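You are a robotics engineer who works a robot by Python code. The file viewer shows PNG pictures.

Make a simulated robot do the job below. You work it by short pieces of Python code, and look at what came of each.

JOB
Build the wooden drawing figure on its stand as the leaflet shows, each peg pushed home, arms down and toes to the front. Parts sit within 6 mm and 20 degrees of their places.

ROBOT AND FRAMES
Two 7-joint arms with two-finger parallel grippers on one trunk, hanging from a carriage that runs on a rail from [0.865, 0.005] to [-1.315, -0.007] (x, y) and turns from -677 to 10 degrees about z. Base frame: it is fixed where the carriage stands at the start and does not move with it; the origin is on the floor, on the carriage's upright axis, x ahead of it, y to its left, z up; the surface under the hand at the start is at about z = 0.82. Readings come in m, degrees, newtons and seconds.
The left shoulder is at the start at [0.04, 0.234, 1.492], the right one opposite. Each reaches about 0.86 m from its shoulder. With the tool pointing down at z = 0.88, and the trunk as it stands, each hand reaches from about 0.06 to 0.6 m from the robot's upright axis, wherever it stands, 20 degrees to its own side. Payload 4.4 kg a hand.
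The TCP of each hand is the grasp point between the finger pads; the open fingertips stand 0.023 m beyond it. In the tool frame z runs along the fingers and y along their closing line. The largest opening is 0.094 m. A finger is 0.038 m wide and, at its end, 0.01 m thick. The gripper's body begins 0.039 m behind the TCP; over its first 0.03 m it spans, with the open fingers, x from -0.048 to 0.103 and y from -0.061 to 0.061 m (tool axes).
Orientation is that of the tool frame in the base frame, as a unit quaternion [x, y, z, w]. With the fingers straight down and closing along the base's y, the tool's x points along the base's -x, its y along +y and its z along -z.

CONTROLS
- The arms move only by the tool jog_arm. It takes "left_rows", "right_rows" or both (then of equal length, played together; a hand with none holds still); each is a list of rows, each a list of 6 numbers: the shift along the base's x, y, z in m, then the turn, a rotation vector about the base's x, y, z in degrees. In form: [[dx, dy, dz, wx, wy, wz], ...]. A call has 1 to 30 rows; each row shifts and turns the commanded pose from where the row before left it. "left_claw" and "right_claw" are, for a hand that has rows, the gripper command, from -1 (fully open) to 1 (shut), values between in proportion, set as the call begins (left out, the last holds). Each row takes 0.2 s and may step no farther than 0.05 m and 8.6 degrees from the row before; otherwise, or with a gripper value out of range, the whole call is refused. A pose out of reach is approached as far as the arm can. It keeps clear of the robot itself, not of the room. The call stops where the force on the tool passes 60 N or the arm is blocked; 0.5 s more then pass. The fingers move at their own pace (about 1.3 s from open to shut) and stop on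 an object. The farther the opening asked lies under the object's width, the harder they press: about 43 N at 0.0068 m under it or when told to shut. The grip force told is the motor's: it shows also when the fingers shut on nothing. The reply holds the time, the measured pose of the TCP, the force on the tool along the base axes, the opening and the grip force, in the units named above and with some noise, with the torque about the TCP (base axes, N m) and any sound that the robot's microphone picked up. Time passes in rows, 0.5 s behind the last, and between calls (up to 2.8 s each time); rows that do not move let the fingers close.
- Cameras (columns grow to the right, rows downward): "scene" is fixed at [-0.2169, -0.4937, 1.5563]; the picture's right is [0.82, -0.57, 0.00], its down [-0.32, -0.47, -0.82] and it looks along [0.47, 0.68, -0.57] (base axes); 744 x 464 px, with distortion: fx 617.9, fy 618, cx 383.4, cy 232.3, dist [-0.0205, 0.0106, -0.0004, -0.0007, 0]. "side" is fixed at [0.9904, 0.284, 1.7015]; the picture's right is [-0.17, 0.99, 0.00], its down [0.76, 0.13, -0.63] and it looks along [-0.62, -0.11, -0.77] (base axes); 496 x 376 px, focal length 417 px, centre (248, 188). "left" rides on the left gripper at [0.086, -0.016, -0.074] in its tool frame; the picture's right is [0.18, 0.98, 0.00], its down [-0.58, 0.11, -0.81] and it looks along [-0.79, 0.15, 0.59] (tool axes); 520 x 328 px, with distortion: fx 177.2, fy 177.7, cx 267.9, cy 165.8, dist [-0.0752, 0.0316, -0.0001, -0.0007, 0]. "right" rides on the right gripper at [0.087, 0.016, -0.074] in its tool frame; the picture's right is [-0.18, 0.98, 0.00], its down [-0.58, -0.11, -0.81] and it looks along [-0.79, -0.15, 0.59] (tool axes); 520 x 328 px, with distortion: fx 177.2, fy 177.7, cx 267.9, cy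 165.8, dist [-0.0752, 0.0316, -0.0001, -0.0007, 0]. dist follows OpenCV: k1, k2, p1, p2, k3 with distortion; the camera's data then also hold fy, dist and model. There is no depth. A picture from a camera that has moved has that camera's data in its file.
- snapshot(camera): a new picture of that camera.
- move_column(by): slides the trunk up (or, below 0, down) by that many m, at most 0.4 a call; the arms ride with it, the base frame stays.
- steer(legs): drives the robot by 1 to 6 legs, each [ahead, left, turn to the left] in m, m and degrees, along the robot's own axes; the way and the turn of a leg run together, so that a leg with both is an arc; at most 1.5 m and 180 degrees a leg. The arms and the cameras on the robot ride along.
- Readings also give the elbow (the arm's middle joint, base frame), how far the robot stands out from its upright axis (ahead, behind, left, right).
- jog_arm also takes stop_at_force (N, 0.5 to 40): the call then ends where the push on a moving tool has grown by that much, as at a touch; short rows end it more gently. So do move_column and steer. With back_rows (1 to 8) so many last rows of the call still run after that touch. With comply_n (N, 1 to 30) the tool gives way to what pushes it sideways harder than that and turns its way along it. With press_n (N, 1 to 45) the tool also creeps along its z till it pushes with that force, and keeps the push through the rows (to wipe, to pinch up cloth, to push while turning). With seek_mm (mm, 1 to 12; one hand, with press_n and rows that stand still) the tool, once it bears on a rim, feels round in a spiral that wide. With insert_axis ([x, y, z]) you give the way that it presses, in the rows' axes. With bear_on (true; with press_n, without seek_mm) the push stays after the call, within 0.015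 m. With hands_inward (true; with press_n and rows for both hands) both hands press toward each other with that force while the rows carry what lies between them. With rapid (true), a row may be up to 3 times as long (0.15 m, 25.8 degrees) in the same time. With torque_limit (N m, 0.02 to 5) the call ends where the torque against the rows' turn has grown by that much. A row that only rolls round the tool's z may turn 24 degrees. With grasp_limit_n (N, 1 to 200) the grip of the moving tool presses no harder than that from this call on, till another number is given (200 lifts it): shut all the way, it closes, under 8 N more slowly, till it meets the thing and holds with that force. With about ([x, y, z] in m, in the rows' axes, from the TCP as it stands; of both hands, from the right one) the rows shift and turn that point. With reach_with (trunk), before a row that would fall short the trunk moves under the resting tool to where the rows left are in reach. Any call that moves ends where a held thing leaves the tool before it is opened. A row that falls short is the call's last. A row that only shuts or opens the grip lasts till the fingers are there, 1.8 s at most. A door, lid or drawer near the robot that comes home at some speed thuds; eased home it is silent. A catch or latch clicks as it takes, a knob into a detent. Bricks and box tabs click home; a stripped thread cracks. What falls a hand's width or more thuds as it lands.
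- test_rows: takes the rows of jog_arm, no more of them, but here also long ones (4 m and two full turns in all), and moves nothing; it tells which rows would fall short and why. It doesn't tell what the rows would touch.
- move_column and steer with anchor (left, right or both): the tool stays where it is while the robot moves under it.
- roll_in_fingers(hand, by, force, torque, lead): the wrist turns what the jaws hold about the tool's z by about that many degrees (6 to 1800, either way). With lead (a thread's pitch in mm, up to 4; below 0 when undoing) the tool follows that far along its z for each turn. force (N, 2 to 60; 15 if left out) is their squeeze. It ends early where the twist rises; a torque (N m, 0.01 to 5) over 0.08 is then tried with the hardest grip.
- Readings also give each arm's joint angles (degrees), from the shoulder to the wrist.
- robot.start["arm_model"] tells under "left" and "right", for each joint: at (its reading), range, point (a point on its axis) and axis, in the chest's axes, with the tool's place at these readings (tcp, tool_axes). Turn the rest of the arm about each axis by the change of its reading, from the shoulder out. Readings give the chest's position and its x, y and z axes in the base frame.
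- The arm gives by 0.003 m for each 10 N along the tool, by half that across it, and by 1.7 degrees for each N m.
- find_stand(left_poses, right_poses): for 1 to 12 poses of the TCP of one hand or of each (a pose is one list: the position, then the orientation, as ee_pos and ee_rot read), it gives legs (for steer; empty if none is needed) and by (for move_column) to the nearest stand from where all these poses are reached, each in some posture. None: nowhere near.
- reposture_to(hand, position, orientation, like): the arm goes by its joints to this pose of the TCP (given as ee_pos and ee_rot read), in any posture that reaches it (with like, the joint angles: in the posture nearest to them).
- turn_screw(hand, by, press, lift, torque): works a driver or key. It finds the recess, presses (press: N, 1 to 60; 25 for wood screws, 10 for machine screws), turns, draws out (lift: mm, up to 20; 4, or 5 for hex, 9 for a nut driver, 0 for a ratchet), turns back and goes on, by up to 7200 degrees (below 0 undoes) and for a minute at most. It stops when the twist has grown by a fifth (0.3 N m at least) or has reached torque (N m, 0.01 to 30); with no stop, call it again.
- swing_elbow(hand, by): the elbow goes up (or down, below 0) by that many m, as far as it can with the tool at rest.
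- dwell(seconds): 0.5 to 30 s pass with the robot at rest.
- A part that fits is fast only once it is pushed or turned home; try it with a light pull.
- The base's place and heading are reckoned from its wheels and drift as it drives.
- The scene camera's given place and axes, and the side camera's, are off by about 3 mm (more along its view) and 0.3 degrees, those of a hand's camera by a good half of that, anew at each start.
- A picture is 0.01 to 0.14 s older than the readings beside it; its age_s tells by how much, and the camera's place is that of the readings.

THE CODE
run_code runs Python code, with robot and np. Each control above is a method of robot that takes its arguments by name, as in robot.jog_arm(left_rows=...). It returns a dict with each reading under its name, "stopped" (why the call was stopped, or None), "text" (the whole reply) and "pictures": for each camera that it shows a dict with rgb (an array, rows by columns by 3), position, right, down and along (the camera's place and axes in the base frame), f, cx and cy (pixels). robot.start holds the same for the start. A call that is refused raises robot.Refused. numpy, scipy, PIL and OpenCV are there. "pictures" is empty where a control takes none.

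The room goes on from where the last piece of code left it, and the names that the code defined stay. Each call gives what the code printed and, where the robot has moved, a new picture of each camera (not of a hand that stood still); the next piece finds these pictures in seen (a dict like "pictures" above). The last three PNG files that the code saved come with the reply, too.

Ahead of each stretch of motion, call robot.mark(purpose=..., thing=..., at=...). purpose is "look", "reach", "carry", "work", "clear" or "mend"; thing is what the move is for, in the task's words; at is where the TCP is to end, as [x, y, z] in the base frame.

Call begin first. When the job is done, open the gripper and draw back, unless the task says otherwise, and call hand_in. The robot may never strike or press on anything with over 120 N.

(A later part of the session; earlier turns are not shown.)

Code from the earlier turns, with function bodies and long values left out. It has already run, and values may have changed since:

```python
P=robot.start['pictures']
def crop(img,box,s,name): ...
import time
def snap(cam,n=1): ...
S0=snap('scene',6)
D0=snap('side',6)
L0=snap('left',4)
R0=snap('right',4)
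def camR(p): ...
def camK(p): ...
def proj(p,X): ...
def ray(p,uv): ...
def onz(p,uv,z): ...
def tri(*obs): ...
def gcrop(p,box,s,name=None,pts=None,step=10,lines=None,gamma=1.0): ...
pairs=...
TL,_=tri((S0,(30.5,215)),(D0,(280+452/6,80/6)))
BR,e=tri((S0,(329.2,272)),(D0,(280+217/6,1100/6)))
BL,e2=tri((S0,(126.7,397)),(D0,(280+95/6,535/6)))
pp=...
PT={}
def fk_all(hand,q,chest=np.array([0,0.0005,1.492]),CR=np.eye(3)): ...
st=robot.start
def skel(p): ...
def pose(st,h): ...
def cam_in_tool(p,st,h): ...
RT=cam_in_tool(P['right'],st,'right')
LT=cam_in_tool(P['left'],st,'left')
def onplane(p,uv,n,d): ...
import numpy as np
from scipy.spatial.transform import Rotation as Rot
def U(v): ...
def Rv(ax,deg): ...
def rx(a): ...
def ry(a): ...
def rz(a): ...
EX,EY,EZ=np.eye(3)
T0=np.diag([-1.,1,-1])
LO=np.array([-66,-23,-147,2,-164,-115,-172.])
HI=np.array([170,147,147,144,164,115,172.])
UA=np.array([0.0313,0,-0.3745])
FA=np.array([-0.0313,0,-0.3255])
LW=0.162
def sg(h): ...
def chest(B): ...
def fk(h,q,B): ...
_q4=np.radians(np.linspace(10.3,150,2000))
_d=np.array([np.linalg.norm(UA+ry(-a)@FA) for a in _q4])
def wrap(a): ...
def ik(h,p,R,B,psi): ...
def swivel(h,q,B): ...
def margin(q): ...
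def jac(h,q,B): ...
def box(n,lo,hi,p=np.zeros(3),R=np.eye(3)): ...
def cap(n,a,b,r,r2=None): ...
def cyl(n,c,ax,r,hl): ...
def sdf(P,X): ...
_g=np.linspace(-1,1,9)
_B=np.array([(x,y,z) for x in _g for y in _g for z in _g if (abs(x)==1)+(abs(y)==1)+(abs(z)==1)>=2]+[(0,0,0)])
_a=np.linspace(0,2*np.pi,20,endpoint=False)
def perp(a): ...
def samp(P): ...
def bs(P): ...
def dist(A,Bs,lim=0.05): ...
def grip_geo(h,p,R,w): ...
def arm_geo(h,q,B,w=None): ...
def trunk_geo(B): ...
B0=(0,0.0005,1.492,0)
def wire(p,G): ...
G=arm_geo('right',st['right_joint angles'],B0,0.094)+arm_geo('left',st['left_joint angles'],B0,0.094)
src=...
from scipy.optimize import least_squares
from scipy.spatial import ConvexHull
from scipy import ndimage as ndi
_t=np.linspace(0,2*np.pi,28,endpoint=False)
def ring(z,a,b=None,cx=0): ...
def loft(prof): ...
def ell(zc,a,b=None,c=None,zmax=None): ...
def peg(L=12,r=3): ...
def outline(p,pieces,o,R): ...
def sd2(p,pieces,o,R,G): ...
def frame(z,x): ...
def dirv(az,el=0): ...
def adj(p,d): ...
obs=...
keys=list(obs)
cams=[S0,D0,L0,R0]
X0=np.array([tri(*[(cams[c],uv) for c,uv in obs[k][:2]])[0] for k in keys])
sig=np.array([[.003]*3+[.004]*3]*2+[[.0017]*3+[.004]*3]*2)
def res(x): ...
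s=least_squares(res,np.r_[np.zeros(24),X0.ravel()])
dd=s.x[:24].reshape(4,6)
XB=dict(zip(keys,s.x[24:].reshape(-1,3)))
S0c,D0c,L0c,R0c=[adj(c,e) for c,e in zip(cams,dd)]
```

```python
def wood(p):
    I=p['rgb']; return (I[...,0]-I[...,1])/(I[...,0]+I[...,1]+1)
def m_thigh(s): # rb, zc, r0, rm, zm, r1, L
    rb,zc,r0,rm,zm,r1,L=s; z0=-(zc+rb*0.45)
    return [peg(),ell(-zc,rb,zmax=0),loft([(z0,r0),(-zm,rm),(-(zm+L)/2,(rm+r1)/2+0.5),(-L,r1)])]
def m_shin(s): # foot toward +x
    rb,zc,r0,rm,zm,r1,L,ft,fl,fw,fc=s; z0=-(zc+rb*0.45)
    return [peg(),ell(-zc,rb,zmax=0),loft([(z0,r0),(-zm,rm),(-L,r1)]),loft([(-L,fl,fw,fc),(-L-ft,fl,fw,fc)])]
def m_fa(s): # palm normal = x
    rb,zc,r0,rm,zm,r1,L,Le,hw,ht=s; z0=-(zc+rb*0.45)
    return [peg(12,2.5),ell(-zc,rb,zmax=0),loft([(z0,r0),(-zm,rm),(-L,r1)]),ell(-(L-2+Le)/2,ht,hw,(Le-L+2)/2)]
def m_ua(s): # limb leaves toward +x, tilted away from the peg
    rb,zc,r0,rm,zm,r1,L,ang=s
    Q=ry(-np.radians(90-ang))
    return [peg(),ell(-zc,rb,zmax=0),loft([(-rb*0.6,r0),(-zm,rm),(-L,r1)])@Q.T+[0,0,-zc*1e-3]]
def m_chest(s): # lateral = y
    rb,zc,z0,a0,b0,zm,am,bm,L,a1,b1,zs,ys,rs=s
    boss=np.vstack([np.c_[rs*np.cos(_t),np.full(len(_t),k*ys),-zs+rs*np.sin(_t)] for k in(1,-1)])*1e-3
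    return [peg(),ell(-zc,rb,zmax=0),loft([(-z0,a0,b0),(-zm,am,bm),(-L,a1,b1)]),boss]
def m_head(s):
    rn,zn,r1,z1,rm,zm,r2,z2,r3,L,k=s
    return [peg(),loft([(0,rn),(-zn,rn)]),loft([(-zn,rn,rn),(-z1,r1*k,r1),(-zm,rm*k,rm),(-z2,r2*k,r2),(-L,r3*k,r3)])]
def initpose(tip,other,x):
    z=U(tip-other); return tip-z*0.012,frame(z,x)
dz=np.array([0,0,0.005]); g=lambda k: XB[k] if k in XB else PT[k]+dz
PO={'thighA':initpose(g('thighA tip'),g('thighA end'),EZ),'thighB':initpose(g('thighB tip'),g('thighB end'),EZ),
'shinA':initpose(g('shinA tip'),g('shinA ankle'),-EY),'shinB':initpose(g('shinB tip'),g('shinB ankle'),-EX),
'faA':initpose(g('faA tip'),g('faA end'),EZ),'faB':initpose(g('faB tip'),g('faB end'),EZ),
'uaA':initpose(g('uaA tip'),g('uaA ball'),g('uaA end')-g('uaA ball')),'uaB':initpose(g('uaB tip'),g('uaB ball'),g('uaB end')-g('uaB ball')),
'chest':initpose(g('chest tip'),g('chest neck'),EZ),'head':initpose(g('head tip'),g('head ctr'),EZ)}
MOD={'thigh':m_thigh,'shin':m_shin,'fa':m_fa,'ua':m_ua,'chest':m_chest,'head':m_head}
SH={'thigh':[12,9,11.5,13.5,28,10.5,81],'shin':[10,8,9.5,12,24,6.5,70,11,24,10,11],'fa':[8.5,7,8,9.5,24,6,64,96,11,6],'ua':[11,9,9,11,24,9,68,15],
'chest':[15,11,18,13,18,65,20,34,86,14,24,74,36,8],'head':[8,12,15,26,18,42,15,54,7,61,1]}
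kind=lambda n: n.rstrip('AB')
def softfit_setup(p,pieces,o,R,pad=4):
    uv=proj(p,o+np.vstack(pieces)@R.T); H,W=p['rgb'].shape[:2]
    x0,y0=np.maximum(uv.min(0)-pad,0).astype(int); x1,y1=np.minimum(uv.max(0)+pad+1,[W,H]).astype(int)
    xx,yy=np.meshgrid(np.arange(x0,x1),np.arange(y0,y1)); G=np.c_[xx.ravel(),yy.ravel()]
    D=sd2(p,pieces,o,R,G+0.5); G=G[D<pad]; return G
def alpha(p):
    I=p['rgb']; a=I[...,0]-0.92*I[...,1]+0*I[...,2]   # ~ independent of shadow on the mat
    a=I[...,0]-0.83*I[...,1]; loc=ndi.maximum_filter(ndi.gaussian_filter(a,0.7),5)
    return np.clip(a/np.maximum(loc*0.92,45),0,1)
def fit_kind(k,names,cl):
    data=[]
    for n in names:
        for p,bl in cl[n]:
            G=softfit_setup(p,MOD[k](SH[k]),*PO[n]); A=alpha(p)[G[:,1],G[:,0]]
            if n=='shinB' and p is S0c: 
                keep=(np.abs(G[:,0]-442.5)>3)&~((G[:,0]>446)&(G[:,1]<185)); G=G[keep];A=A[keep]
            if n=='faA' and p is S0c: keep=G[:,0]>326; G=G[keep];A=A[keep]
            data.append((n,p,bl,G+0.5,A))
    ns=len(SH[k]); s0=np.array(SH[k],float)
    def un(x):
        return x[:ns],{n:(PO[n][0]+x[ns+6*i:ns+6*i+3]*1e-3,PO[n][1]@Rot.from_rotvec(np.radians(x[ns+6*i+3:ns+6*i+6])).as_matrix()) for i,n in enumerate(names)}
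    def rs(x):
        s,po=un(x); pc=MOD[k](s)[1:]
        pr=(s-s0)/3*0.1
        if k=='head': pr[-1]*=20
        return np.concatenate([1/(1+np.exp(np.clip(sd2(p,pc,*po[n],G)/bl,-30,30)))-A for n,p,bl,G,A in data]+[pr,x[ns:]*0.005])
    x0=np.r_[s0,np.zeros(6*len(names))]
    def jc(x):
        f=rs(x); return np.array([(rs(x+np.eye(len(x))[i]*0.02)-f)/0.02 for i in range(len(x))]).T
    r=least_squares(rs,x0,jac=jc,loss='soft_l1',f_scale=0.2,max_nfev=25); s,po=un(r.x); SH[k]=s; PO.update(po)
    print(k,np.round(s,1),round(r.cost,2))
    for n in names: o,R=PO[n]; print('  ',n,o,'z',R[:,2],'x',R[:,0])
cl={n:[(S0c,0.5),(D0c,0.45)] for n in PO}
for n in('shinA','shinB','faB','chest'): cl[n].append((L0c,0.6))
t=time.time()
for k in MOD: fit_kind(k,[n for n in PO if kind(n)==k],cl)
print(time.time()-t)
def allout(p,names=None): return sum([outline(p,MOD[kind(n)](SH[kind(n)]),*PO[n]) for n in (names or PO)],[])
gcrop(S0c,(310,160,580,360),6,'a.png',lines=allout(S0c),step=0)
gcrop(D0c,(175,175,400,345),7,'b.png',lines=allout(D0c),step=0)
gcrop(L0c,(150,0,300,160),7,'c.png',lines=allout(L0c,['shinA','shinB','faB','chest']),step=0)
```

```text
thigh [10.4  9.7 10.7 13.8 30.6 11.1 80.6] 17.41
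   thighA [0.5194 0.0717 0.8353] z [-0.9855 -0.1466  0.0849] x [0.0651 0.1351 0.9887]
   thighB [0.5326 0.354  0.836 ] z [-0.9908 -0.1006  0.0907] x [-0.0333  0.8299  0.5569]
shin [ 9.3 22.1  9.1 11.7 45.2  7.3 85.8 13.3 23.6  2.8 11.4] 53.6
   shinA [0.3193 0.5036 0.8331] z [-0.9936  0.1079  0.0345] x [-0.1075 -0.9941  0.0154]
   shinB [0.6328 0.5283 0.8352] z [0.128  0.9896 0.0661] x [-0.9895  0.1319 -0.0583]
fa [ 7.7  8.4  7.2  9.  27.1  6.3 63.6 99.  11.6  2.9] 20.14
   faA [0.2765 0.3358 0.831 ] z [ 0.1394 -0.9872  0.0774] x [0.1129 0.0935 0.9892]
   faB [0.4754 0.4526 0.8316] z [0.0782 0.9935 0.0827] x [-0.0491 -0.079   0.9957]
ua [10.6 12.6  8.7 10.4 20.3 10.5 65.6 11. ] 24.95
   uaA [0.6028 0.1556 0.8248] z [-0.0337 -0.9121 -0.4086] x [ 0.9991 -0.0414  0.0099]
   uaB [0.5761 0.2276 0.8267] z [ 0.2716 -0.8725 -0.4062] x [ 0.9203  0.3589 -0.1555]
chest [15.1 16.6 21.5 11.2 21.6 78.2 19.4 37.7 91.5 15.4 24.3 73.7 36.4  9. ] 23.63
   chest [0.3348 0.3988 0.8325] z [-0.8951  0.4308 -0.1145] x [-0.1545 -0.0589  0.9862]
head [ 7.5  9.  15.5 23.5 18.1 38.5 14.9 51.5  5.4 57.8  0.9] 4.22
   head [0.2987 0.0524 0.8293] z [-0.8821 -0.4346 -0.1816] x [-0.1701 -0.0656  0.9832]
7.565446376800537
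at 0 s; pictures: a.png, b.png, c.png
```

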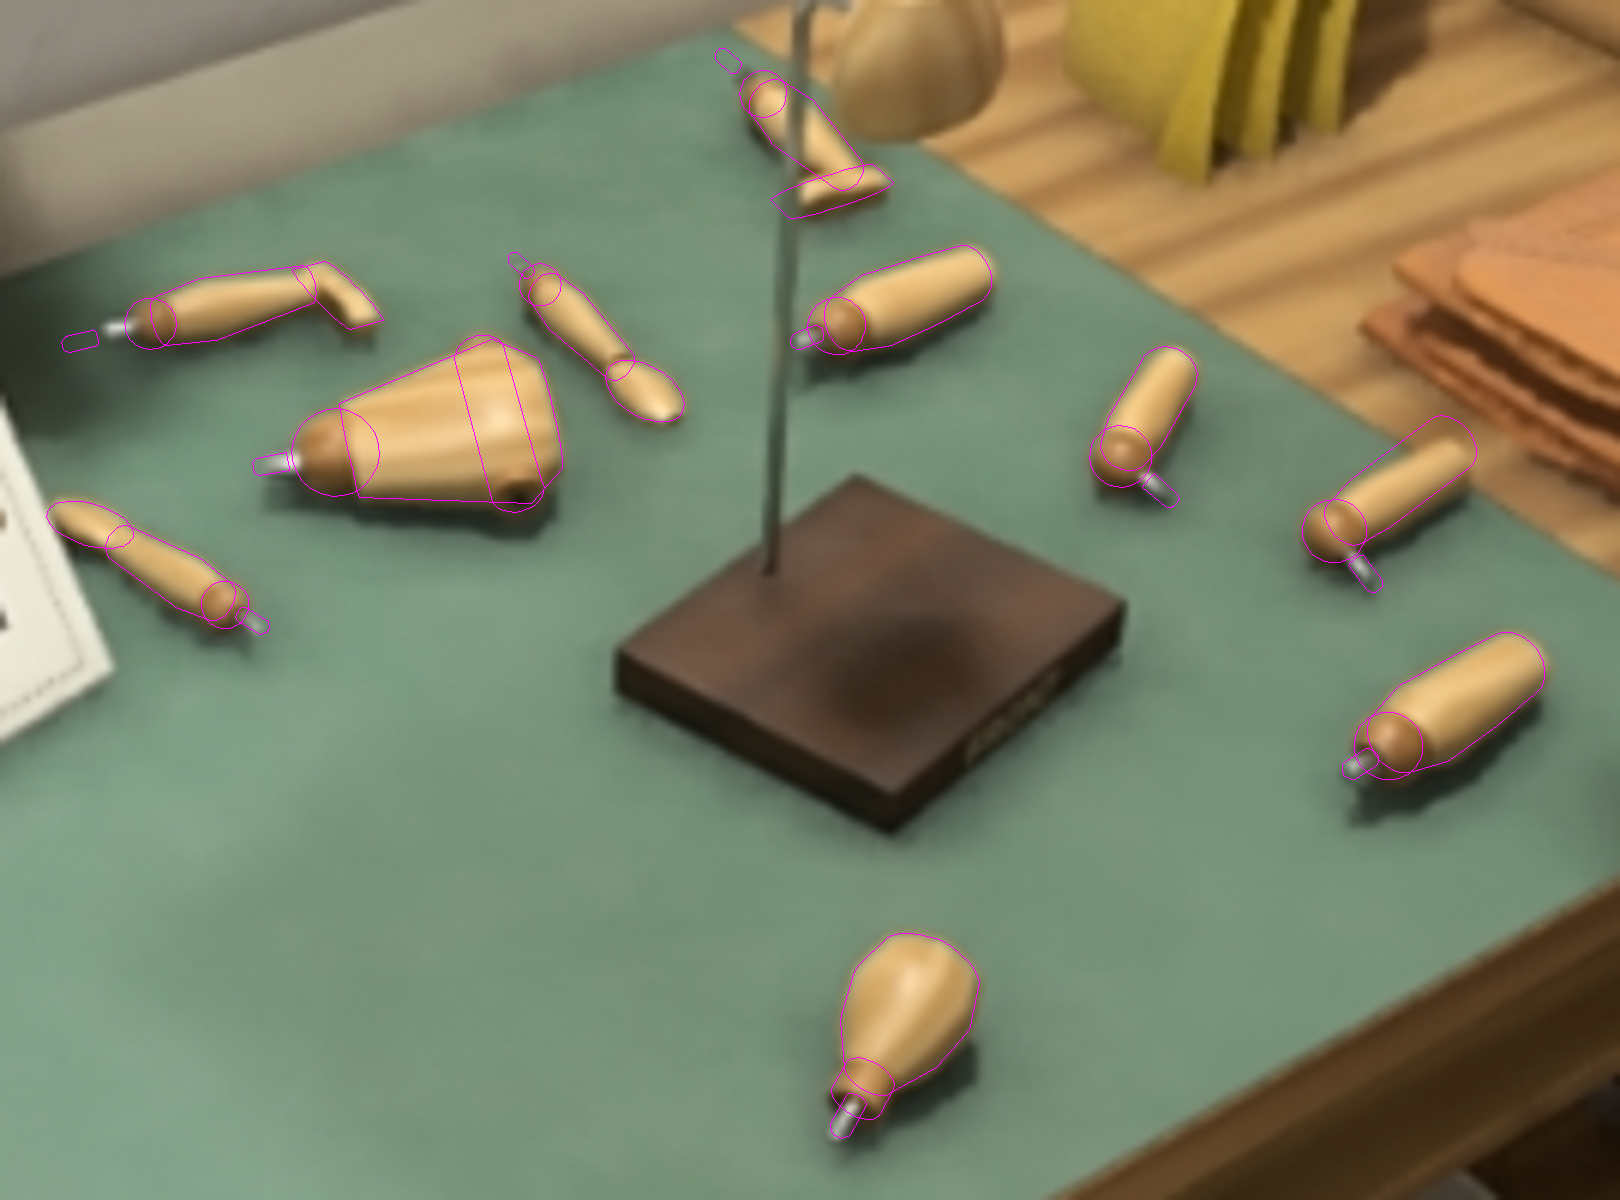

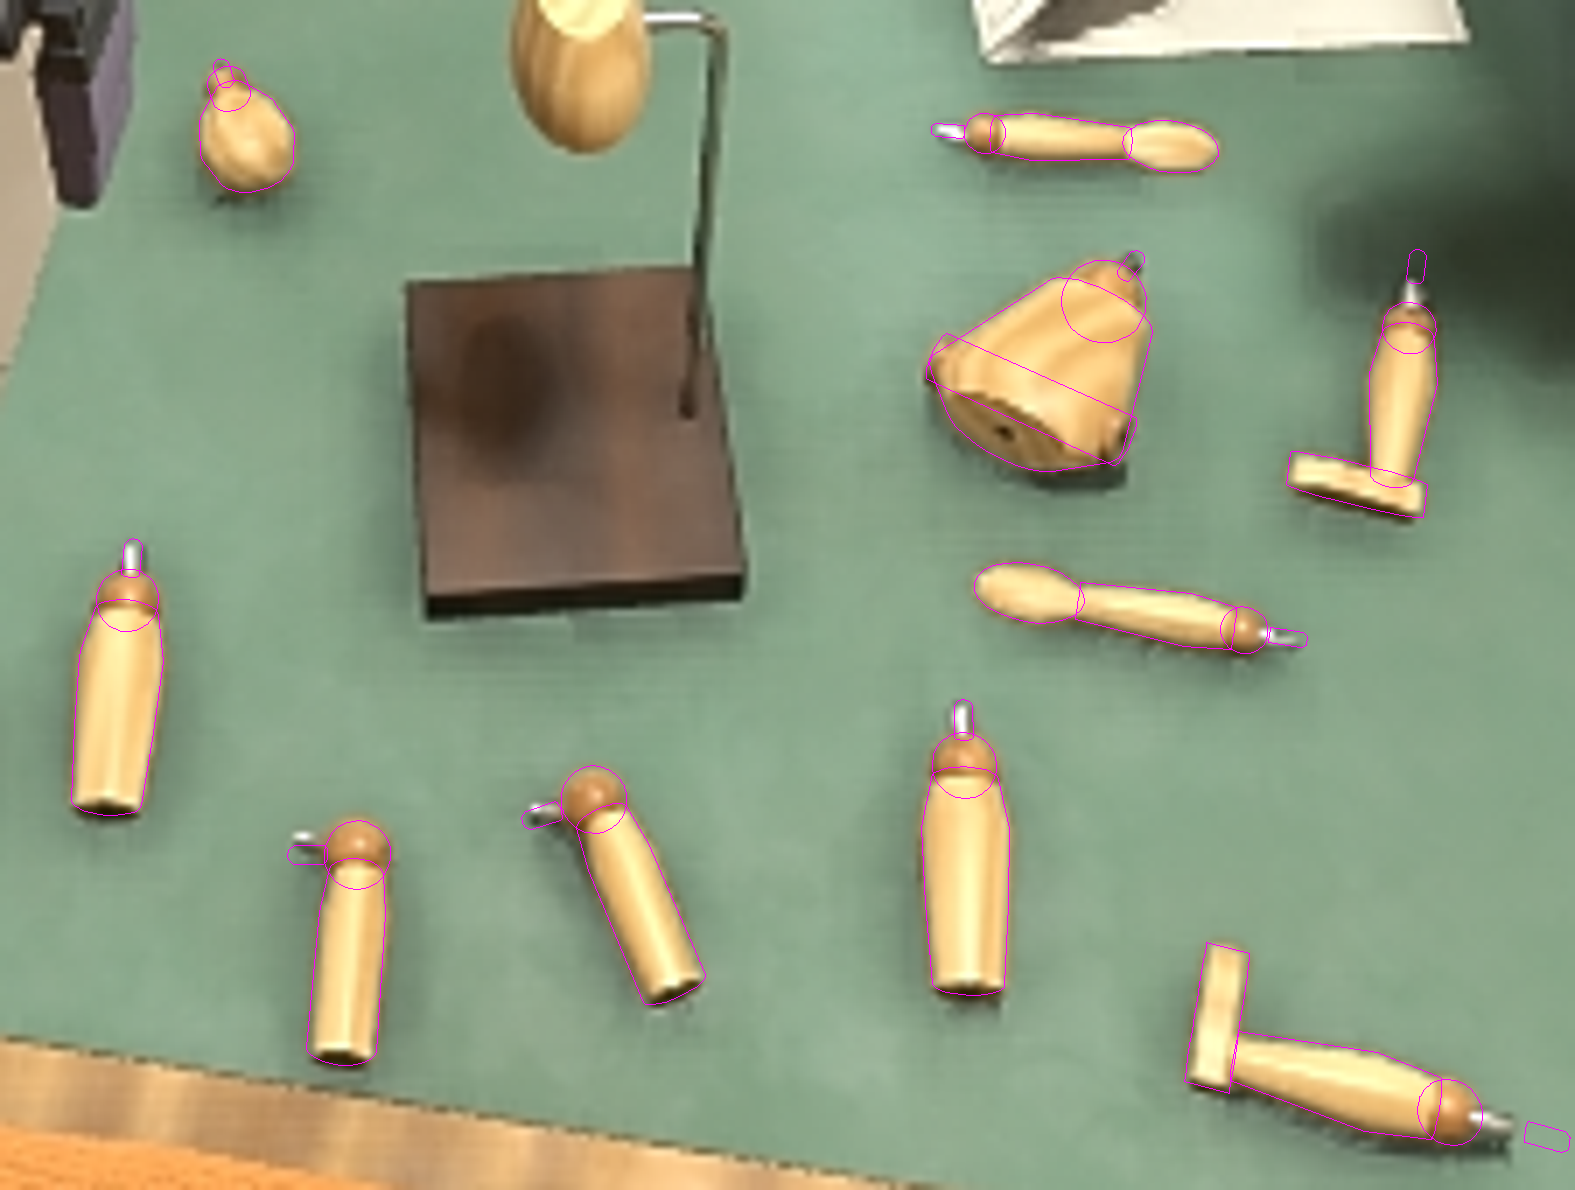

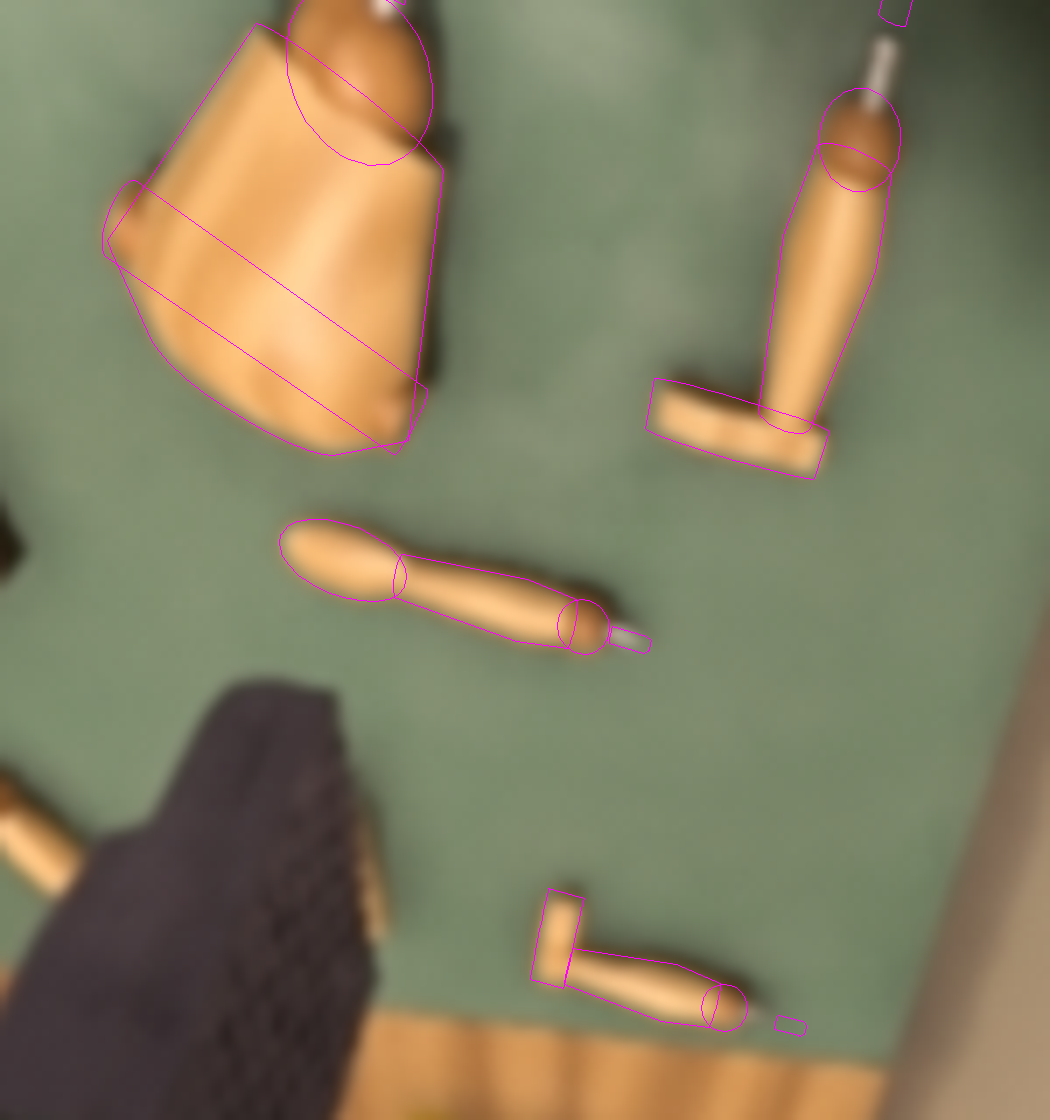

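```python
def reanchor(k,d,idx):
    SH[k]=np.array(SH[k],float); SH[k][idx]-=d
    for n in PO:
        if kind(n)==k: PO[n]=(PO[n][0]-PO[n][1][:,2]*d*1e-3,PO[n][1])
reanchor('shin',14,[1,4,6]); SH['shin'][7:10]=[11,23,8]
reanchor('chest',3.5,[1,2,5,8,11]); reanchor('fa',1.5,[1,4,6,7]); SH['fa'][9]=5; reanchor('thigh',1,[1,4,6])
SH['ua']=np.array([10.6,9.5,9,10.8,22,9.5,67,15])
for n in('uaA','uaB'): PO[n]=initpose(g(n+' tip'),g(n+' ball'),g(n+' end')-g(n+' ball')); print(np.degrees(np.arccos(U(g(n+' tip')-g(n+' ball'))@U(g(n+' end')-g(n+' ball')))))
ZT=0.8215
FO=np.array([0.4357,0.2086,1.0722]); FYAW=13.95
def fig(l,f,z): return FO+dirv(FYAW)*l*1e-3+dirv(FYAW-90)*f*1e-3+EZ*z*1e-3
EL=dirv(FYAW);EF=dirv(FYAW-90)
def part_geo(n,o,R):
    k=kind(n);z=R[:,2];x=R[:,0];a=lambda d:o-z*d*1e-3
    if k=='thigh': return [cap(n,a(9),a(30),.0108,.0138),cap(n,a(30),a(72),.0138,.011)]
    if k=='shin': return [cap(n,a(8),a(31),.0095,.0118),cap(n,a(31),a(72),.0118,.0073),cap(n,a(77)-x*.005,a(77)+x*.028,.008)]
    if k=='fa': return [cap(n,a(7),a(26),.008,.009),cap(n,a(26),a(62),.009,.0063),cap(n,a(74),a(87),.011)]
    if k=='ua':
        d=x*np.cos(np.radians(15))-z*np.sin(np.radians(15)); return [cap(n,a(9.5),a(9.5)+d*.061,.0108,.0102)]
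    if k=='head': return [cap(n,a(8),a(39),.008,.0183)]
    if k=='chest':
        y=R[:,1]; return [cap(n,a(13),a(70),.015,.019)]+[cap(n,a(27)+y*s*.010,a(70)+y*s*.019,.012,.016) for s in(1,-1)]+[cyl(n,a(71),y,.008,.0365)]
def stand_geo():
    R=np.c_[EL,-EF,EZ]
    return [box('plate',(-.065,-.055,-.251),(.065,.055,-.235),FO,R),cap('rod',fig(0,-42,-235),fig(0,-42,-20),.003),cap('rod',fig(0,-42,-20),fig(0,0,-20),.003),cap('pelvis',fig(-14,0,-26),fig(14,0,-26),.0175),cap('pelvis',fig(-9,0,-13),fig(9,0,-13),.016)]
lz=np.array([0,0,.005]); _u=U(BR-BL);_v=U(TL-BL);_v=U(_v-_u*(_u@_v));_R=np.c_[_u,_v,np.cross(_u,_v)]
ROOM=[box('wall',(-2,.592,0),(2,1,3)),box('wall2',(1.15,-2,0),(2,1,3)),box('leaflet',(0,0,-.002),(np.linalg.norm(BR-BL),np.linalg.norm(TL-BL),.002),BL+lz,_R),
 box('yellow',(.735,.355,.8),(.88,.5,1.09)),box('shirt',(.70,.03,.8),(.96,.28,.865)),box('chair',(1.05,-.45,0),(1.2,0,1.0))]
TABLE=[box('table',(-.3,0,.75),(1.15,.585,ZT))]
def loose(ex=()): return sum([part_geo(n,*PO[n]) for n in PO if n not in ex],[])
HIP=18.5;PH=42
FIN={'thighR':(fig(-HIP,0,-PH),frame(EZ,EF)),'thighL':(fig(HIP,0,-PH),frame(EZ,EF)),'shinR':(fig(-HIP,0,-PH-80),frame(EZ,EF)),'shinL':(fig(HIP,0,-PH-80),frame(EZ,EF)),
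'chest':(fig(0,0,0),frame(-EZ,-EF)),'uaR':(fig(-36.5,0,71),frame(EL,-EZ)),'uaL':(fig(36.5,0,71),frame(-EL,-EZ)),'head':(fig(0,0,87),frame(-EZ,EF))}
c15,s15=np.cos(np.radians(15)),np.sin(np.radians(15))
for s_,n in((-1,'faR'),(1,'faL')): FIN[n]=(fig(s_*(46+67*s15),0,71-67*c15),frame(EZ*c15-s_*EL*s15,s_*EL))
def pick_pose(n,along,cam=1,tilt=0,roll=0,z=None):
    o,R=PO[n]
    if kind(n)=='ua':
        d=-(R[:,0]*c15-R[:,2]*s15); c=o-R[:,2]*.0095-d*along*1e-3
    else: d=R[:,2]; c=o-d*along*1e-3
    T=frame(-EZ,cam*d)@ry(np.radians(tilt))@rx(np.radians(roll))
    zt=(ZT+0.0245) if z is None else z
    return c+T[:,2]*(zt-c[2])/T[2,2],T
def carry(tool,frm,to):
    Q=to[1]@frm[1].T; return to[0]+Q@(tool[0]-frm[0]),Q@tool[1]
def spin(tool,o,az):
    a=np.degrees(np.arctan2(tool[1][1,2],tool[1][0,2])); Q=Rv(EZ,az-a); return o+Q@(tool[0]-o),Q@tool[1]
PK={n:pick_pose(n,a) for n,a in dict(thighA=40,thighB=40,shinA=36,shinB=36,faA=32,faB=32,uaA=38,uaB=38,chest=68,head=40).items()}
LP={'p_'+n:PK[n] for n in PK if n not in('uaA',)}
LP['i_thR14']=spin(carry(PK['thighA'],PO['thighA'],FIN['thighR']),FIN['thighR'][0],-10)
LP['i_thL']=spin(carry(PK['thighB'],PO['thighB'],FIN['thighL']),FIN['thighL'][0],205)
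LP['i_shR']=carry(PK['shinA'],PO['shinA'],FIN['shinR']);LP['i_shL']=carry(PK['shinB'],PO['shinB'],FIN['shinL'])
LP['i_chest']=carry(PK['chest'],PO['chest'],FIN['chest']);LP['i_uaR']=carry(PK['uaB'],PO['uaB'],FIN['uaR'])
LP['i_faR']=carry(PK['faA'],PO['faA'],FIN['faR']);LP['i_faL']=carry(PK['faB'],PO['faB'],FIN['faL'])
LP['h_top']=(fig(0,0,82),frame(-EZ,-EL))
RP={'h_pelvis':(fig(0,10,-28),frame(dirv(FYAW+90,-15),-EZ)),'h_pelvisUp':(fig(0,10,-28),frame(dirv(FYAW+90,-15),EZ)),'p_uaA':PK['uaA'],'p_thighA':PK['thighA'],'p_head':PK['head'],'i_uaL':carry(PK['uaA'],PO['uaA'],FIN['uaL']),'h_top':(fig(0,0,82),frame(-EZ,EL)),'h_top2':(fig(0,0,82),frame(-EZ,-EL))}
for k,v in list(LP.items())+list(RP.items()): print(k,v[0],'z',v[1][:,2],'x',v[1][:,0])
def options(h,T,B,psis=np.arange(-30,91,10),minm=5):
    out=[]
    for ps in psis:
        for bi,q in enumerate(ik(h,*T,B,ps)):
            m=margin(q)
            if m<minm: continue
            f=fk(h,q,B)
            if f['E'][1]>0.505: continue
            out.append((ps,bi,m,q))
    return out
for B in[(0.2,0,1.5,0),(0.35,0,1.5,0),(0.45,0,1.5,0),(0.55,0,1.5,0),(0.45,0,1.55,0),(0.55,0,1.55,0),(0.65,0,1.5,0),(0.45,0,1.5,10),(0.45,0,1.5,-15)]:
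    print(B)
    for h,D in(('left',LP),('right',RP)):
        print('  ',h,' '.join('%s:%d/%d'%(k,len({o[0] for o in O}),max([o[2] for o in O]+[0])) for k,T in D.items() for O in[options(h,T,B)]))
```

```text
102.95641109525668
107.36960572400608
p_thighA [0.5598 0.0777 0.846 ] z [ 0.  0. -1.] x [-0.9891 -0.1471  0.    ]
p_thighB [0.5732 0.3581 0.846 ] z [ 0.  0. -1.] x [-0.9949 -0.101   0.    ]
p_shinA [0.369  0.4982 0.846 ] z [ 0.  0. -1.] x [-0.9941  0.108   0.    ]
p_shinB [0.6264 0.4788 0.846 ] z [ 0.  0. -1.] x [0.1283 0.9917 0.    ]
p_faA [0.2718 0.3689 0.846 ] z [ 0.  0. -1.] x [ 0.1398 -0.9902  0.    ]
p_faB [0.4727 0.4193 0.846 ] z [ 0.  0. -1.] x [0.0785 0.9969 0.    ]
p_uaB [0.6055 0.2569 0.846 ] z [ 0.  0. -1.] x [-0.8809 -0.4733  0.    ]
p_chest [0.3988 0.368  0.846 ] z [ 0.  0. -1.] x [-0.9011  0.4337  0.    ]
p_head [0.3339 0.0697 0.846 ] z [ 0.  0. -1.] x [-0.897  -0.4419  0.    ]
i_thR14 [0.4038 0.2066 0.9914] z [ 0.9813 -0.173  -0.0849] x [ 0.0836 -0.0147  0.9964]
i_thL [0.4661 0.2189 0.9914] z [-0.9026 -0.4209 -0.0907] x [-0.0822 -0.0383  0.9959]
i_shR [0.4319 0.2074 0.9147] z [-0.9735 -0.226  -0.0345] x [-0.0336 -0.0078  0.9994]
i_shL [0.4671 0.2173 0.9151] z [-0.9527 -0.2968 -0.0661] x [-0.0631 -0.0196  0.9978]
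i_chest [0.4351 0.2138 1.1408] z [ 0.122  -0.9859 -0.1145] x [-0.0141  0.1137 -0.9934]
i_uaR [0.373  0.2092 1.1087] z [ 0.5135 -0.8476 -0.134 ] x [0.279  0.0172 0.9602]
i_faR [0.3507 0.1852 1.0534] z [ 0.8778  0.3463 -0.3308] x [0.3201 0.0895 0.9431]
i_faL [0.5207 0.2305 1.0534] z [-0.9023 -0.2681 -0.3375] x [-0.3269 -0.0848  0.9412]
h_top [0.4357 0.2086 1.1542] z [-0. -0. -1.] x [-0.9705 -0.2411  0.    ]
h_pelvis [0.4381 0.1989 1.0442] z [-0.2329  0.9374 -0.2588] x [ 0.0624 -0.2512 -0.9659]
h_pelvisUp [0.4381 0.1989 1.0442] z [-0.2329  0.9374 -0.2588] x [-0.0624  0.2512  0.9659]
p_uaA [0.6383 0.1725 0.846 ] z [ 0.  0. -1.] x [-0.9859 -0.1674  0.    ]
p_thighA [0.5598 0.0777 0.846 ] z [ 0.  0. -1.] x [-0.9891 -0.1471  0.    ]
p_head [0.3339 0.0697 0.846 ] z [ 0.  0. -1.] x [-0.897  -0.4419  0.    ]
i_uaL [0.498  0.2078 1.1085] z [-0.4906  0.8632 -0.1191] x [-0.2739 -0.023   0.9615]
h_top [0.4357 0.2086 1.1542] z [-0. -0. -1.] x [0.9705 0.2411 0.    ]
h_top2 [0.4357 0.2086 1.1542] z [-0. -0. -1.] x [-0.9705 -0.2411  0.    ]
(0.2, 0, 1.5, 0)
   left p_thighA:11/40 p_thighB:13/66 p_shinA:8/39 p_shinB:13/42 p_faA:9/30 p_faB:10/63 p_uaB:13/56 p_chest:10/52 p_head:10/45 i_thR14:11/42 i_thL:2/14 i_shR:0/0 i_shL:0/0 i_chest:7/24 i_uaR:8/19 i_faR:11/24 i_faL:2/15 h_top:0/0
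   right h_pelvis:9/32 h_pelvisUp:9/32 p_uaA:0/0 p_thighA:7/17 p_head:8/27 i_uaL:8/27 h_top:2/7 h_top2:2/7
(0.35, 0, 1.5, 0)
   left p_thighA:10/47 p_thighB:10/53 p_shinA:8/28 p_shinB:9/59 p_faA:9/14 p_faB:9/35 p_uaB:13/53 p_chest:9/27 p_head:10/46 i_thR14:9/33 i_thL:4/29 i_shR:3/19 i_shL:3/20 i_chest:7/14 i_uaR:0/0 i_faR:4/21 i_faL:1/12 h_top:0/0
   right h_pelvis:9/34 h_pelvisUp:9/34 p_uaA:0/0 p_thighA:8/24 p_head:8/27 i_uaL:8/31 h_top:0/0 h_top2:0/0
(0.45, 0, 1.5, 0)
   left p_thighA:10/45 p_thighB:10/43 p_shinA:8/20 p_shinB:8/40 p_faA:5/14 p_faB:9/24 p_uaB:12/45 p_chest:9/17 p_head:10/46 i_thR14:6/24 i_thL:5/37 i_shR:4/27 i_shL:4/28 i_chest:0/0 i_uaR:0/0 i_faR:3/13 i_faL:1/9 h_top:0/0
   right h_pelvis:9/34 h_pelvisUp:9/34 p_uaA:4/9 p_thighA:8/26 p_head:8/26 i_uaL:8/31 h_top:0/0 h_top2:0/0
(0.55, 0, 1.5, 0)
   left p_thighA:10/46 p_thighB:9/24 p_shinA:6/12 p_shinB:8/31 p_faA:5/33 p_faB:9/17 p_uaB:12/42 p_chest:5/15 p_head:7/38 i_thR14:5/18 i_thL:4/29 i_shR:5/35 i_shL:5/36 i_chest:0/0 i_uaR:0/0 i_faR:1/7 i_faL:1/6 h_top:0/0
   right h_pelvis:8/34 h_pelvisUp:8/34 p_uaA:5/10 p_thighA:8/26 p_head:8/23 i_uaL:8/31 h_top:3/6 h_top2:3/6
(0.45, 0, 1.55, 0)
   left p_thighA:10/44 p_thighB:12/59 p_shinA:9/26 p_shinB:9/50 p_faA:13/36 p_faB:10/36 p_uaB:13/57 p_chest:11/37 p_head:10/42 i_thR14:9/28 i_thL:5/35 i_shR:4/25 i_shL:5/26 i_chest:1/6 i_uaR:0/0 i_faR:4/16 i_faL:2/19 h_top:0/0
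   right h_pelvis:9/32 h_pelvisUp:9/32 p_uaA:0/0 p_thighA:8/22 p_head:8/21 i_uaL:8/30 h_top:1/5 h_top2:1/5
(0.55, 0, 1.55, 0)
   left p_thighA:10/45 p_thighB:11/44 p_shinA:11/30 p_shinB:9/37 p_faA:13/35 p_faB:10/28 p_uaB:13/54 p_chest:13/46 p_head:10/36 i_thR14:9/19 i_thL:6/43 i_shR:6/33 i_shL:6/34 i_chest:0/0 i_uaR:0/0 i_faR:2/9 i_faL:2/17 h_top:0/0
   right h_pelvis:9/32 h_pelvisUp:9/32 p_uaA:0/0 p_thighA:8/22 p_head:7/16 i_uaL:8/31 h_top:4/8 h_top2:4/8
(0.65, 0, 1.5, 0)
   left p_thighA:10/47 p_thighB:10/21 p_shinA:8/25 p_shinB:8/24 p_faA:7/25 p_faB:3/9 p_uaB:12/44 p_chest:5/35 p_head:7/28 i_thR14:3/9 i_thL:6/44 i_shR:7/42 i_shL:7/44 i_chest:0/0 i_uaR:1/8 i_faR:0/0 i_faL:2/15 h_top:0/0
   right h_pelvis:6/32 h_pelvisUp:6/32 p_uaA:5/10 p_thighA:8/25 p_head:7/15 i_uaL:7/31 h_top:2/9 h_top2:2/9
(0.45, 0, 1.5, 10)
   left p_thighA:10/44 p_thighB:11/49 p_shinA:9/28 p_shinB:9/56 p_faA:11/13 p_faB:9/32 p_uaB:12/48 p_chest:10/29 p_head:10/48 i_thR14:8/34 i_thL:3/27 i_shR:3/18 i_shL:3/19 i_chest:2/8 i_uaR:0/0 i_faR:4/17 i_faL:1/8 h_top:0/0
   right h_pelvis:9/35 h_pelvisUp:9/34 p_uaA:6/14 p_thighA:8/29 p_head:8/23 i_uaL:9/35 h_top:0/0 h_top2:0/0
(0.45, 0, 1.5, -15)
   left p_thighA:11/46 p_thighB:8/21 p_shinA:2/9 p_shinB:7/30 p_faA:5/33 p_faB:8/16 p_uaB:13/43 p_chest:4/11 p_head:10/40 i_thR14:5/16 i_thL:7/44 i_shR:6/41 i_shL:6/42 i_chest:0/0 i_uaR:0/0 i_faR:1/7 i_faL:2/17 h_top:0/0
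   right h_pelvis:9/33 h_pelvisUp:9/33 p_uaA:0/0 p_thighA:7/22 p_head:9/31 i_uaL:8/26 h_top:1/5 h_top2:1/5
at 0 s; pictures: none, as the robot has not moved
```

```python
AL=dict(thighA=40,thighB=40,shinA=36,shinB=36,faA=32,faB=32,uaA=38,uaB=38,chest=68,head=40)
def summ(h,T,B):
    O=options(h,T,B,np.arange(0,81,10),8)
    return '%d/%2d'%(len({o[0] for o in O}),max([o[2] for o in O]+[0]))
jobs=[('left','thighA','thighR',20),('left','thighB','thighR',20),('right','thighA','thighL',185),('right','thighB','thighL',185),('right','thighB','thighR',150),('right','shinA','shinR',None),('right','shinB','shinL',None),
('left','chest','chestF',None),('right','chest','chestF',None),('left','uaA','uaR',None),('left','uaB','uaR',None),('right','uaB','uaR',None),('right','uaA','uaL',None),('right','uaB','uaL',None),('left','faA','faR',None),('right','faB','faL',None),('left','head','head',50),('right','head','head',140)]
FIN['chestF']=(fig(0,0,0),frame(-EZ,EF))
Bs=[(cx,0,z,hd) for hd in(-270,-290,-310) for cx,z in[(0.2,1.45),(0.3,1.42),(0.3,1.52),(0.43,1.40),(0.43,1.5)]]
print(' '*26,' | '.join('%.2f %.2f%4d'%(b[0],b[2],b[3]) for b in Bs))
for h,n,f_,az in jobs:
    for cam in(1,-1):
        if cam==-1 and kind(n)=='shin': continue
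        T=pick_pose(n,AL[n],cam); I=carry(T,PO[n],FIN[f_])
        if az is not None: I=spin(I,FIN[f_][0],az)
        print('%-5s %-7s %-7s %2d   '%(h,n,f_,cam),' | '.join('  '+summ(h,T,B)+' '+summ(h,I,B)+'  ' for B in Bs))
for h,nm,T in[('left','pelvis side',(fig(-10,0,-28),frame(dirv(14,-10),EZ))),('left','pelvis front',RP['h_pelvis']),('left','pelvis frontU',RP['h_pelvisUp']),('left','pelvis top',(fig(0,0,20),frame(-EZ,-EL))),('right','pelvis top',(fig(0,0,20),frame(-EZ,EL))),('left','chest side',(fig(-10,0,70),frame(dirv(14,-40),EZ))),('right','chest side',(fig(10,0,70),frame(dirv(194,-40),EZ)))]:
    print('%-5s %-19s '%(h,nm),' | '.join('     '+summ(h,T,B)+'    ' for B in Bs))
```

```text
/ 0 6/29   |   0/ 0 6/16  
right shinB   shinL    1      7/52 7/32   |   6/43 8/44   |   6/37 8/32   |   8/47 9/50   |   7/37 9/42   |   0/ 0 5/27   |   5/35 6/41   |   0/ 0 7/29   |   6/28 7/45   |   0/ 0 8/34   |   0/ 0 2/11   |   0/ 0 4/25   |   0/ 0 0/ 0   |   0/ 0 6/29   |   0/ 0 6/15  
left  chest   chestF   1      0/ 0 0/ 0   |   6/20 4/14   |   0/ 0 5/17   |   8/36 7/13   |   8/33 7/28   |   6/21 0/ 0   |   8/39 4/15   |   8/30 4/18   |   9/40 6/11   |   9/51 7/26   |   9/42 0/ 0   |   9/43 2/15   |   9/49 3/16   |   9/33 4/ 9   |   9/53 5/23  
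left  chest   chestF  -1      0/ 0 0/ 0   |   6/20 4/14   |   0/ 0 5/17   |   8/36 7/13   |   8/33 7/28   |   6/21 0/ 0   |   8/32 4/15   |   8/29 4/18   |   9/31 6/11   |   9/43 7/26   |   9/30 0/ 0   |   9/29 2/15   |   9/35 3/16   |   9/32 4/ 9   |   9/44 5/23  
right chest   chestF   1      9/32 0/ 0   |   9/24 0/ 0   |   9/26 9/16   |   5/19 0/ 0   |   5/16 8/22   |   9/32 0/ 0   |   7/23 0/ 0   |   6/19 9/18   |   3/13 7/ 9   |   0/ 0 8/24   |   5/17 9/10   |   3/11 0/ 0   |   0/ 0 9/22   |   0/ 0 7/11   |   0/ 0 8/26  
right chest   chestF  -1      9/50 0/ 0   |   9/41 0/ 0   |   9/40 9/16   |   7/32 0/ 0   |   7/24 8/22   |   9/39 0/ 0   |   7/30 0/ 0   |   6/20 9/18   |   4/13 7/ 9   |   0/ 0 8/24   |   5/17 8/10   |   3/11 0/ 0   |   0/ 0 9/22   |   0/ 0 6/11   |   0/ 0 7/26  
left  uaA     uaR      1      0/ 0 6/25   |   0/ 0 5/40   |   0/ 0 5/38   |   1/ 8 4/27   |   0/ 0 4/33   |   0/ 0 7/43   |   0/ 0 7/27   |   0/ 0 6/43   |   5/19 6/15   |   4/13 6/31   |   0/ 0 9/30   |   4/13 8/16   |   0/ 0 8/33   |   7/28 0/ 0   |   7/27 8/24  
left  uaA     uaR     -1      0/ 0 6/25   |   0/ 0 5/40   |   0/ 0 5/38   |   0/ 0 4/27   |   0/ 0 4/33   |   0/ 0 7/43   |   0/ 0 7/27   |   0/ 0 6/43   |   1/12 6/15   |   0/ 0 6/31   |   0/ 0 9/30   |   4/13 8/16   |   0/ 0 8/33   |   4/28 0/ 0   |   3/24 8/24  
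left  uaB     uaR      1      0/ 0 6/26   |   0/ 0 5/39   |   0/ 0 5/39   |   3/12 5/26   |   0/ 0 4/35   |   0/ 0 7/42   |   0/ 0 7/26   |   0/ 0 7/42   |   7/27 6/14   |   6/21 6/30   |   0/ 0 9/29   |   6/23 8/15   |   4/10 8/32   |   8/32 0/ 0   |   8/36 8/23  
left  uaB     uaR     -1      0/ 0 6/26   |   0/ 0 5/39   |   0/ 0 5/39   |   1/10 5/26   |   0/ 0 4/35   |   0/ 0 7/42   |   0/ 0 7/26   |   0/ 0 7/42   |   3/27 6/14   |   3/20 6/30   |   0/ 0 9/29   |   6/23 8/15   |   4/10 8/32   |   5/32 0/ 0   |   5/36 8/23  
right uaB     uaR      1      9/49 0/ 0   |   9/37 0/ 0   |   9/59 0/ 0   |   9/33 0/ 0   |   9/50 0/ 0   |   9/57 0/ 0   |   9/46 0/ 0   |   9/53 0/ 0   |   9/34 0/ 0   |   9/43 0/ 0   |   9/45 0/ 0   |   9/41 0/ 0   |   9/34 0/ 0   |   7/31 0/ 0   |   7/28 0/ 0  
right uaB     uaR     -1      9/49 0/ 0   |   9/37 0/ 0   |   9/59 0/ 0   |   9/33 0/ 0   |   9/53 0/ 0   |   9/57 0/ 0   |   9/46 0/ 0   |   9/53 0/ 0   |   9/34 0/ 0   |   9/43 0/ 0   |   9/45 0/ 0   |   9/41 0/ 0   |   9/34 0/ 0   |   7/31 0/ 0   |   7/28 0/ 0  
right uaA     uaL      1      9/45 3/13   |   9/31 0/ 0   |   9/49 8/21   |   9/25 0/ 0   |   9/46 9/19   |   9/51 8/16   |   9/38 0/ 0   |   9/59 9/24   |   9/32 0/ 0   |   9/47 9/22   |   9/53 8/24   |   9/43 9/13   |   9/47 9/31   |   8/31 8/10   |   9/41 8/26  
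right uaA     uaL     -1      9/45 3/13   |   9/31 0/ 0   |   9/53 9/21   |   9/25 0/ 0   |   9/46 9/19   |   9/51 9/16   |   9/38 0/ 0   |   9/60 9/24   |   9/32 0/ 0   |   9/50 9/22   |   9/53 9/24   |   9/43 9/13   |   9/47 9/31   |   8/31 9/10   |   9/41 9/26  
right uaB     uaL      1      9/49 4/13   |   9/37 0/ 0   |   9/59 8/21   |   9/33 0/ 0   |   9/50 9/18   |   9/57 8/16   |   9/46 0/ 0   |   9/53 9/24   |   9/34 0/ 0   |   9/43 8/21   |   9/45 9/25   |   9/41 9/13   |   9/34 9/30   |   7/31 8/10   |   7/28 8/26  
right uaB     uaL     -1      9/49 4/13   |   9/37 0/ 0   |   9/59 9/21   |   9/33 0/ 0   |   9/53 9/18   |   9/57 9/16   |   9/46 0/ 0   |   9/53 9/24   |   9/34 0/ 0   |   9/43 9/21   |   9/45 9/25   |   9/41 9/13   |   9/34 9/30   |   7/31 9/10   |   7/28 9/26  
left  faA     faR      1      6/22 6/27   |   8/38 7/14   |   8/30 8/32   |   9/41 0/ 0   |   9/49 9/23   |   9/41 6/23   |   9/43 8/ 9   |   9/48 9/28   |   9/36 0/ 0   |   9/57 8/21   |   9/48 8/19   |   9/37 0/ 0   |   9/59 9/26   |   9/29 0/ 0   |   9/50 4/23  
left  faA     faR     -1      6/22 8/28   |   8/38 9/14   |   8/30 9/32   |   8/41 0/ 0   |   8/49 9/23   |   9/41 8/23   |   9/43 9/ 9   |   9/48 9/28   |   9/36 0/ 0   |   9/57 9/21   |   9/48 9/19   |   9/37 0/ 0   |   9/59 9/26   |   9/29 0/ 0   |   9/50 4/23  
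right faB     faL      1      6/42 7/38   |   8/46 7/25   |   7/43 8/42   |   8/39 8/17   |   8/31 9/34   |   4/33 5/38   |   6/32 6/36   |   5/18 6/48   |   5/18 7/28   |   0/ 0 7/45   |   0/ 0 3/24   |   1/ 8 4/35   |   0/ 0 4/32   |   0/ 0 5/41   |   0/ 0 5/37  
right faB     faL     -1      9/56 7/38   |   9/46 7/25   |   9/44 8/42   |   8/39 8/17   |   8/31 9/34   |   9/39 5/38   |   8/32 6/36   |   7/18 6/48   |   5/18 7/28   |   0/ 0 7/45   |   0/ 0 3/24   |   1/ 8 4/35   |   0/ 0 4/32   |   0/ 0 5/41   |   0/ 0 5/37  
left  head    head     1      5/19 5/16   |   7/28 7/ 8   |   7/31 7/21   |   9/26 0/ 0   |   9/46 0/ 0   |   6/24 6/22   |   8/30 0/ 0   |   8/35 8/17   |   9/24 0/ 0   |   9/45 0/ 0   |   7/31 7/17   |   8/31 0/ 0   |   8/39 8/14   |   7/25 0/ 0   |   9/45 0/ 0  
left  head    head    -1      2/10 5/16   |   3/13 7/ 8   |   3/12 6/21   |   6/21 0/ 0   |   6/25 0/ 0   |   5/24 6/22   |   5/27 0/ 0   |   5/29 8/17   |   6/24 0/ 0   |   5/29 0/ 0   |   7/31 7/17   |   7/29 0/ 0   |   7/39 8/14   |   5/25 0/ 0   |   5/45 0/ 0  
right head    head     1      9/33 0/ 0   |   8/32 0/ 0   |   8/36 0/ 0   |   6/23 0/ 0   |   6/23 0/ 0   |   9/36 0/ 0   |   8/31 0/ 0   |   8/37 9/ 8   |   6/23 0/ 0   |   6/20 0/ 0   |   9/35 9/12   |   8/30 0/ 0   |   8/33 9/16   |   6/23 0/ 0   |   5/19 8/13  
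right head    head    -1      9/33 0/ 0   |   8/32 0/ 0   |   8/41 0/ 0   |   6/23 0/ 0   |   6/23 0/ 0   |   9/36 0/ 0   |   8/31 0/ 0   |   8/37 9/ 8   |   6/23 0/ 0   |   6/20 0/ 0   |   9/35 9/12   |   8/30 0/ 0   |   8/33 9/16   |   6/23 0/ 0   |   5/19 8/13  
left  pelvis side               6/24     |      7/27     |      8/43     |      9/14     |      8/33     |      7/37     |      8/21     |      9/40     |      9/10     |      8/29     |      8/30     |      9/16     |      9/36     |      6/ 8     |      7/28    
left  pelvis front              0/ 0     |      4/14     |      4/13     |      7/26     |      7/29     |      0/ 0     |      3/12     |      3/14     |      5/24     |      6/25     |      0/ 0     |      1/10     |      2/11     |      4/21     |      4/22    
left  pelvis frontU             0/ 0     |      4/14     |      4/13     |      7/26     |      7/29     |      0/ 0     |      3/12     |      3/14     |      5/24     |      6/25     |      0/ 0     |      1/10     |      2/11     |      4/21     |      4/22    
left  pelvis top                0/ 0     |      0/ 0     |      0/ 0     |      0/ 0     |      0/ 0     |      1/ 8     |      0/ 0     |      1/10     |      0/ 0     |      0/ 0     |      1/10     |      0/ 0     |      2/12     |      0/ 0     |      0/ 0    
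right pelvis top                0/ 0     |      0/ 0     |      3/ 9     |      0/ 0     |      0/ 0     |      0/ 0     |      0/ 0     |      2/13     |      0/ 0     |      0/ 0     |      1/12     |      0/ 0     |      1/10     |      0/ 0     |      0/ 0    
left  chest side                3/12     |      3/ 8     |      5/20     |      0/ 0     |      0/ 0     |      4/18     |      0/ 0     |      5/13     |      0/ 0     |      0/ 0     |      4/ 9     |      0/ 0     |      0/ 0     |      0/ 0     |      0/ 0    
right chest side                0/ 0     |      0/ 0     |      8/11     |      0/ 0     |      8/10     |      5/17     |      5/ 9     |      6/21     |      5/10     |      6/21     |      4/31     |      4/23     |      5/34     |      5/22     |      5/32
at 0 s; pictures: none, as the robot has not moved
```

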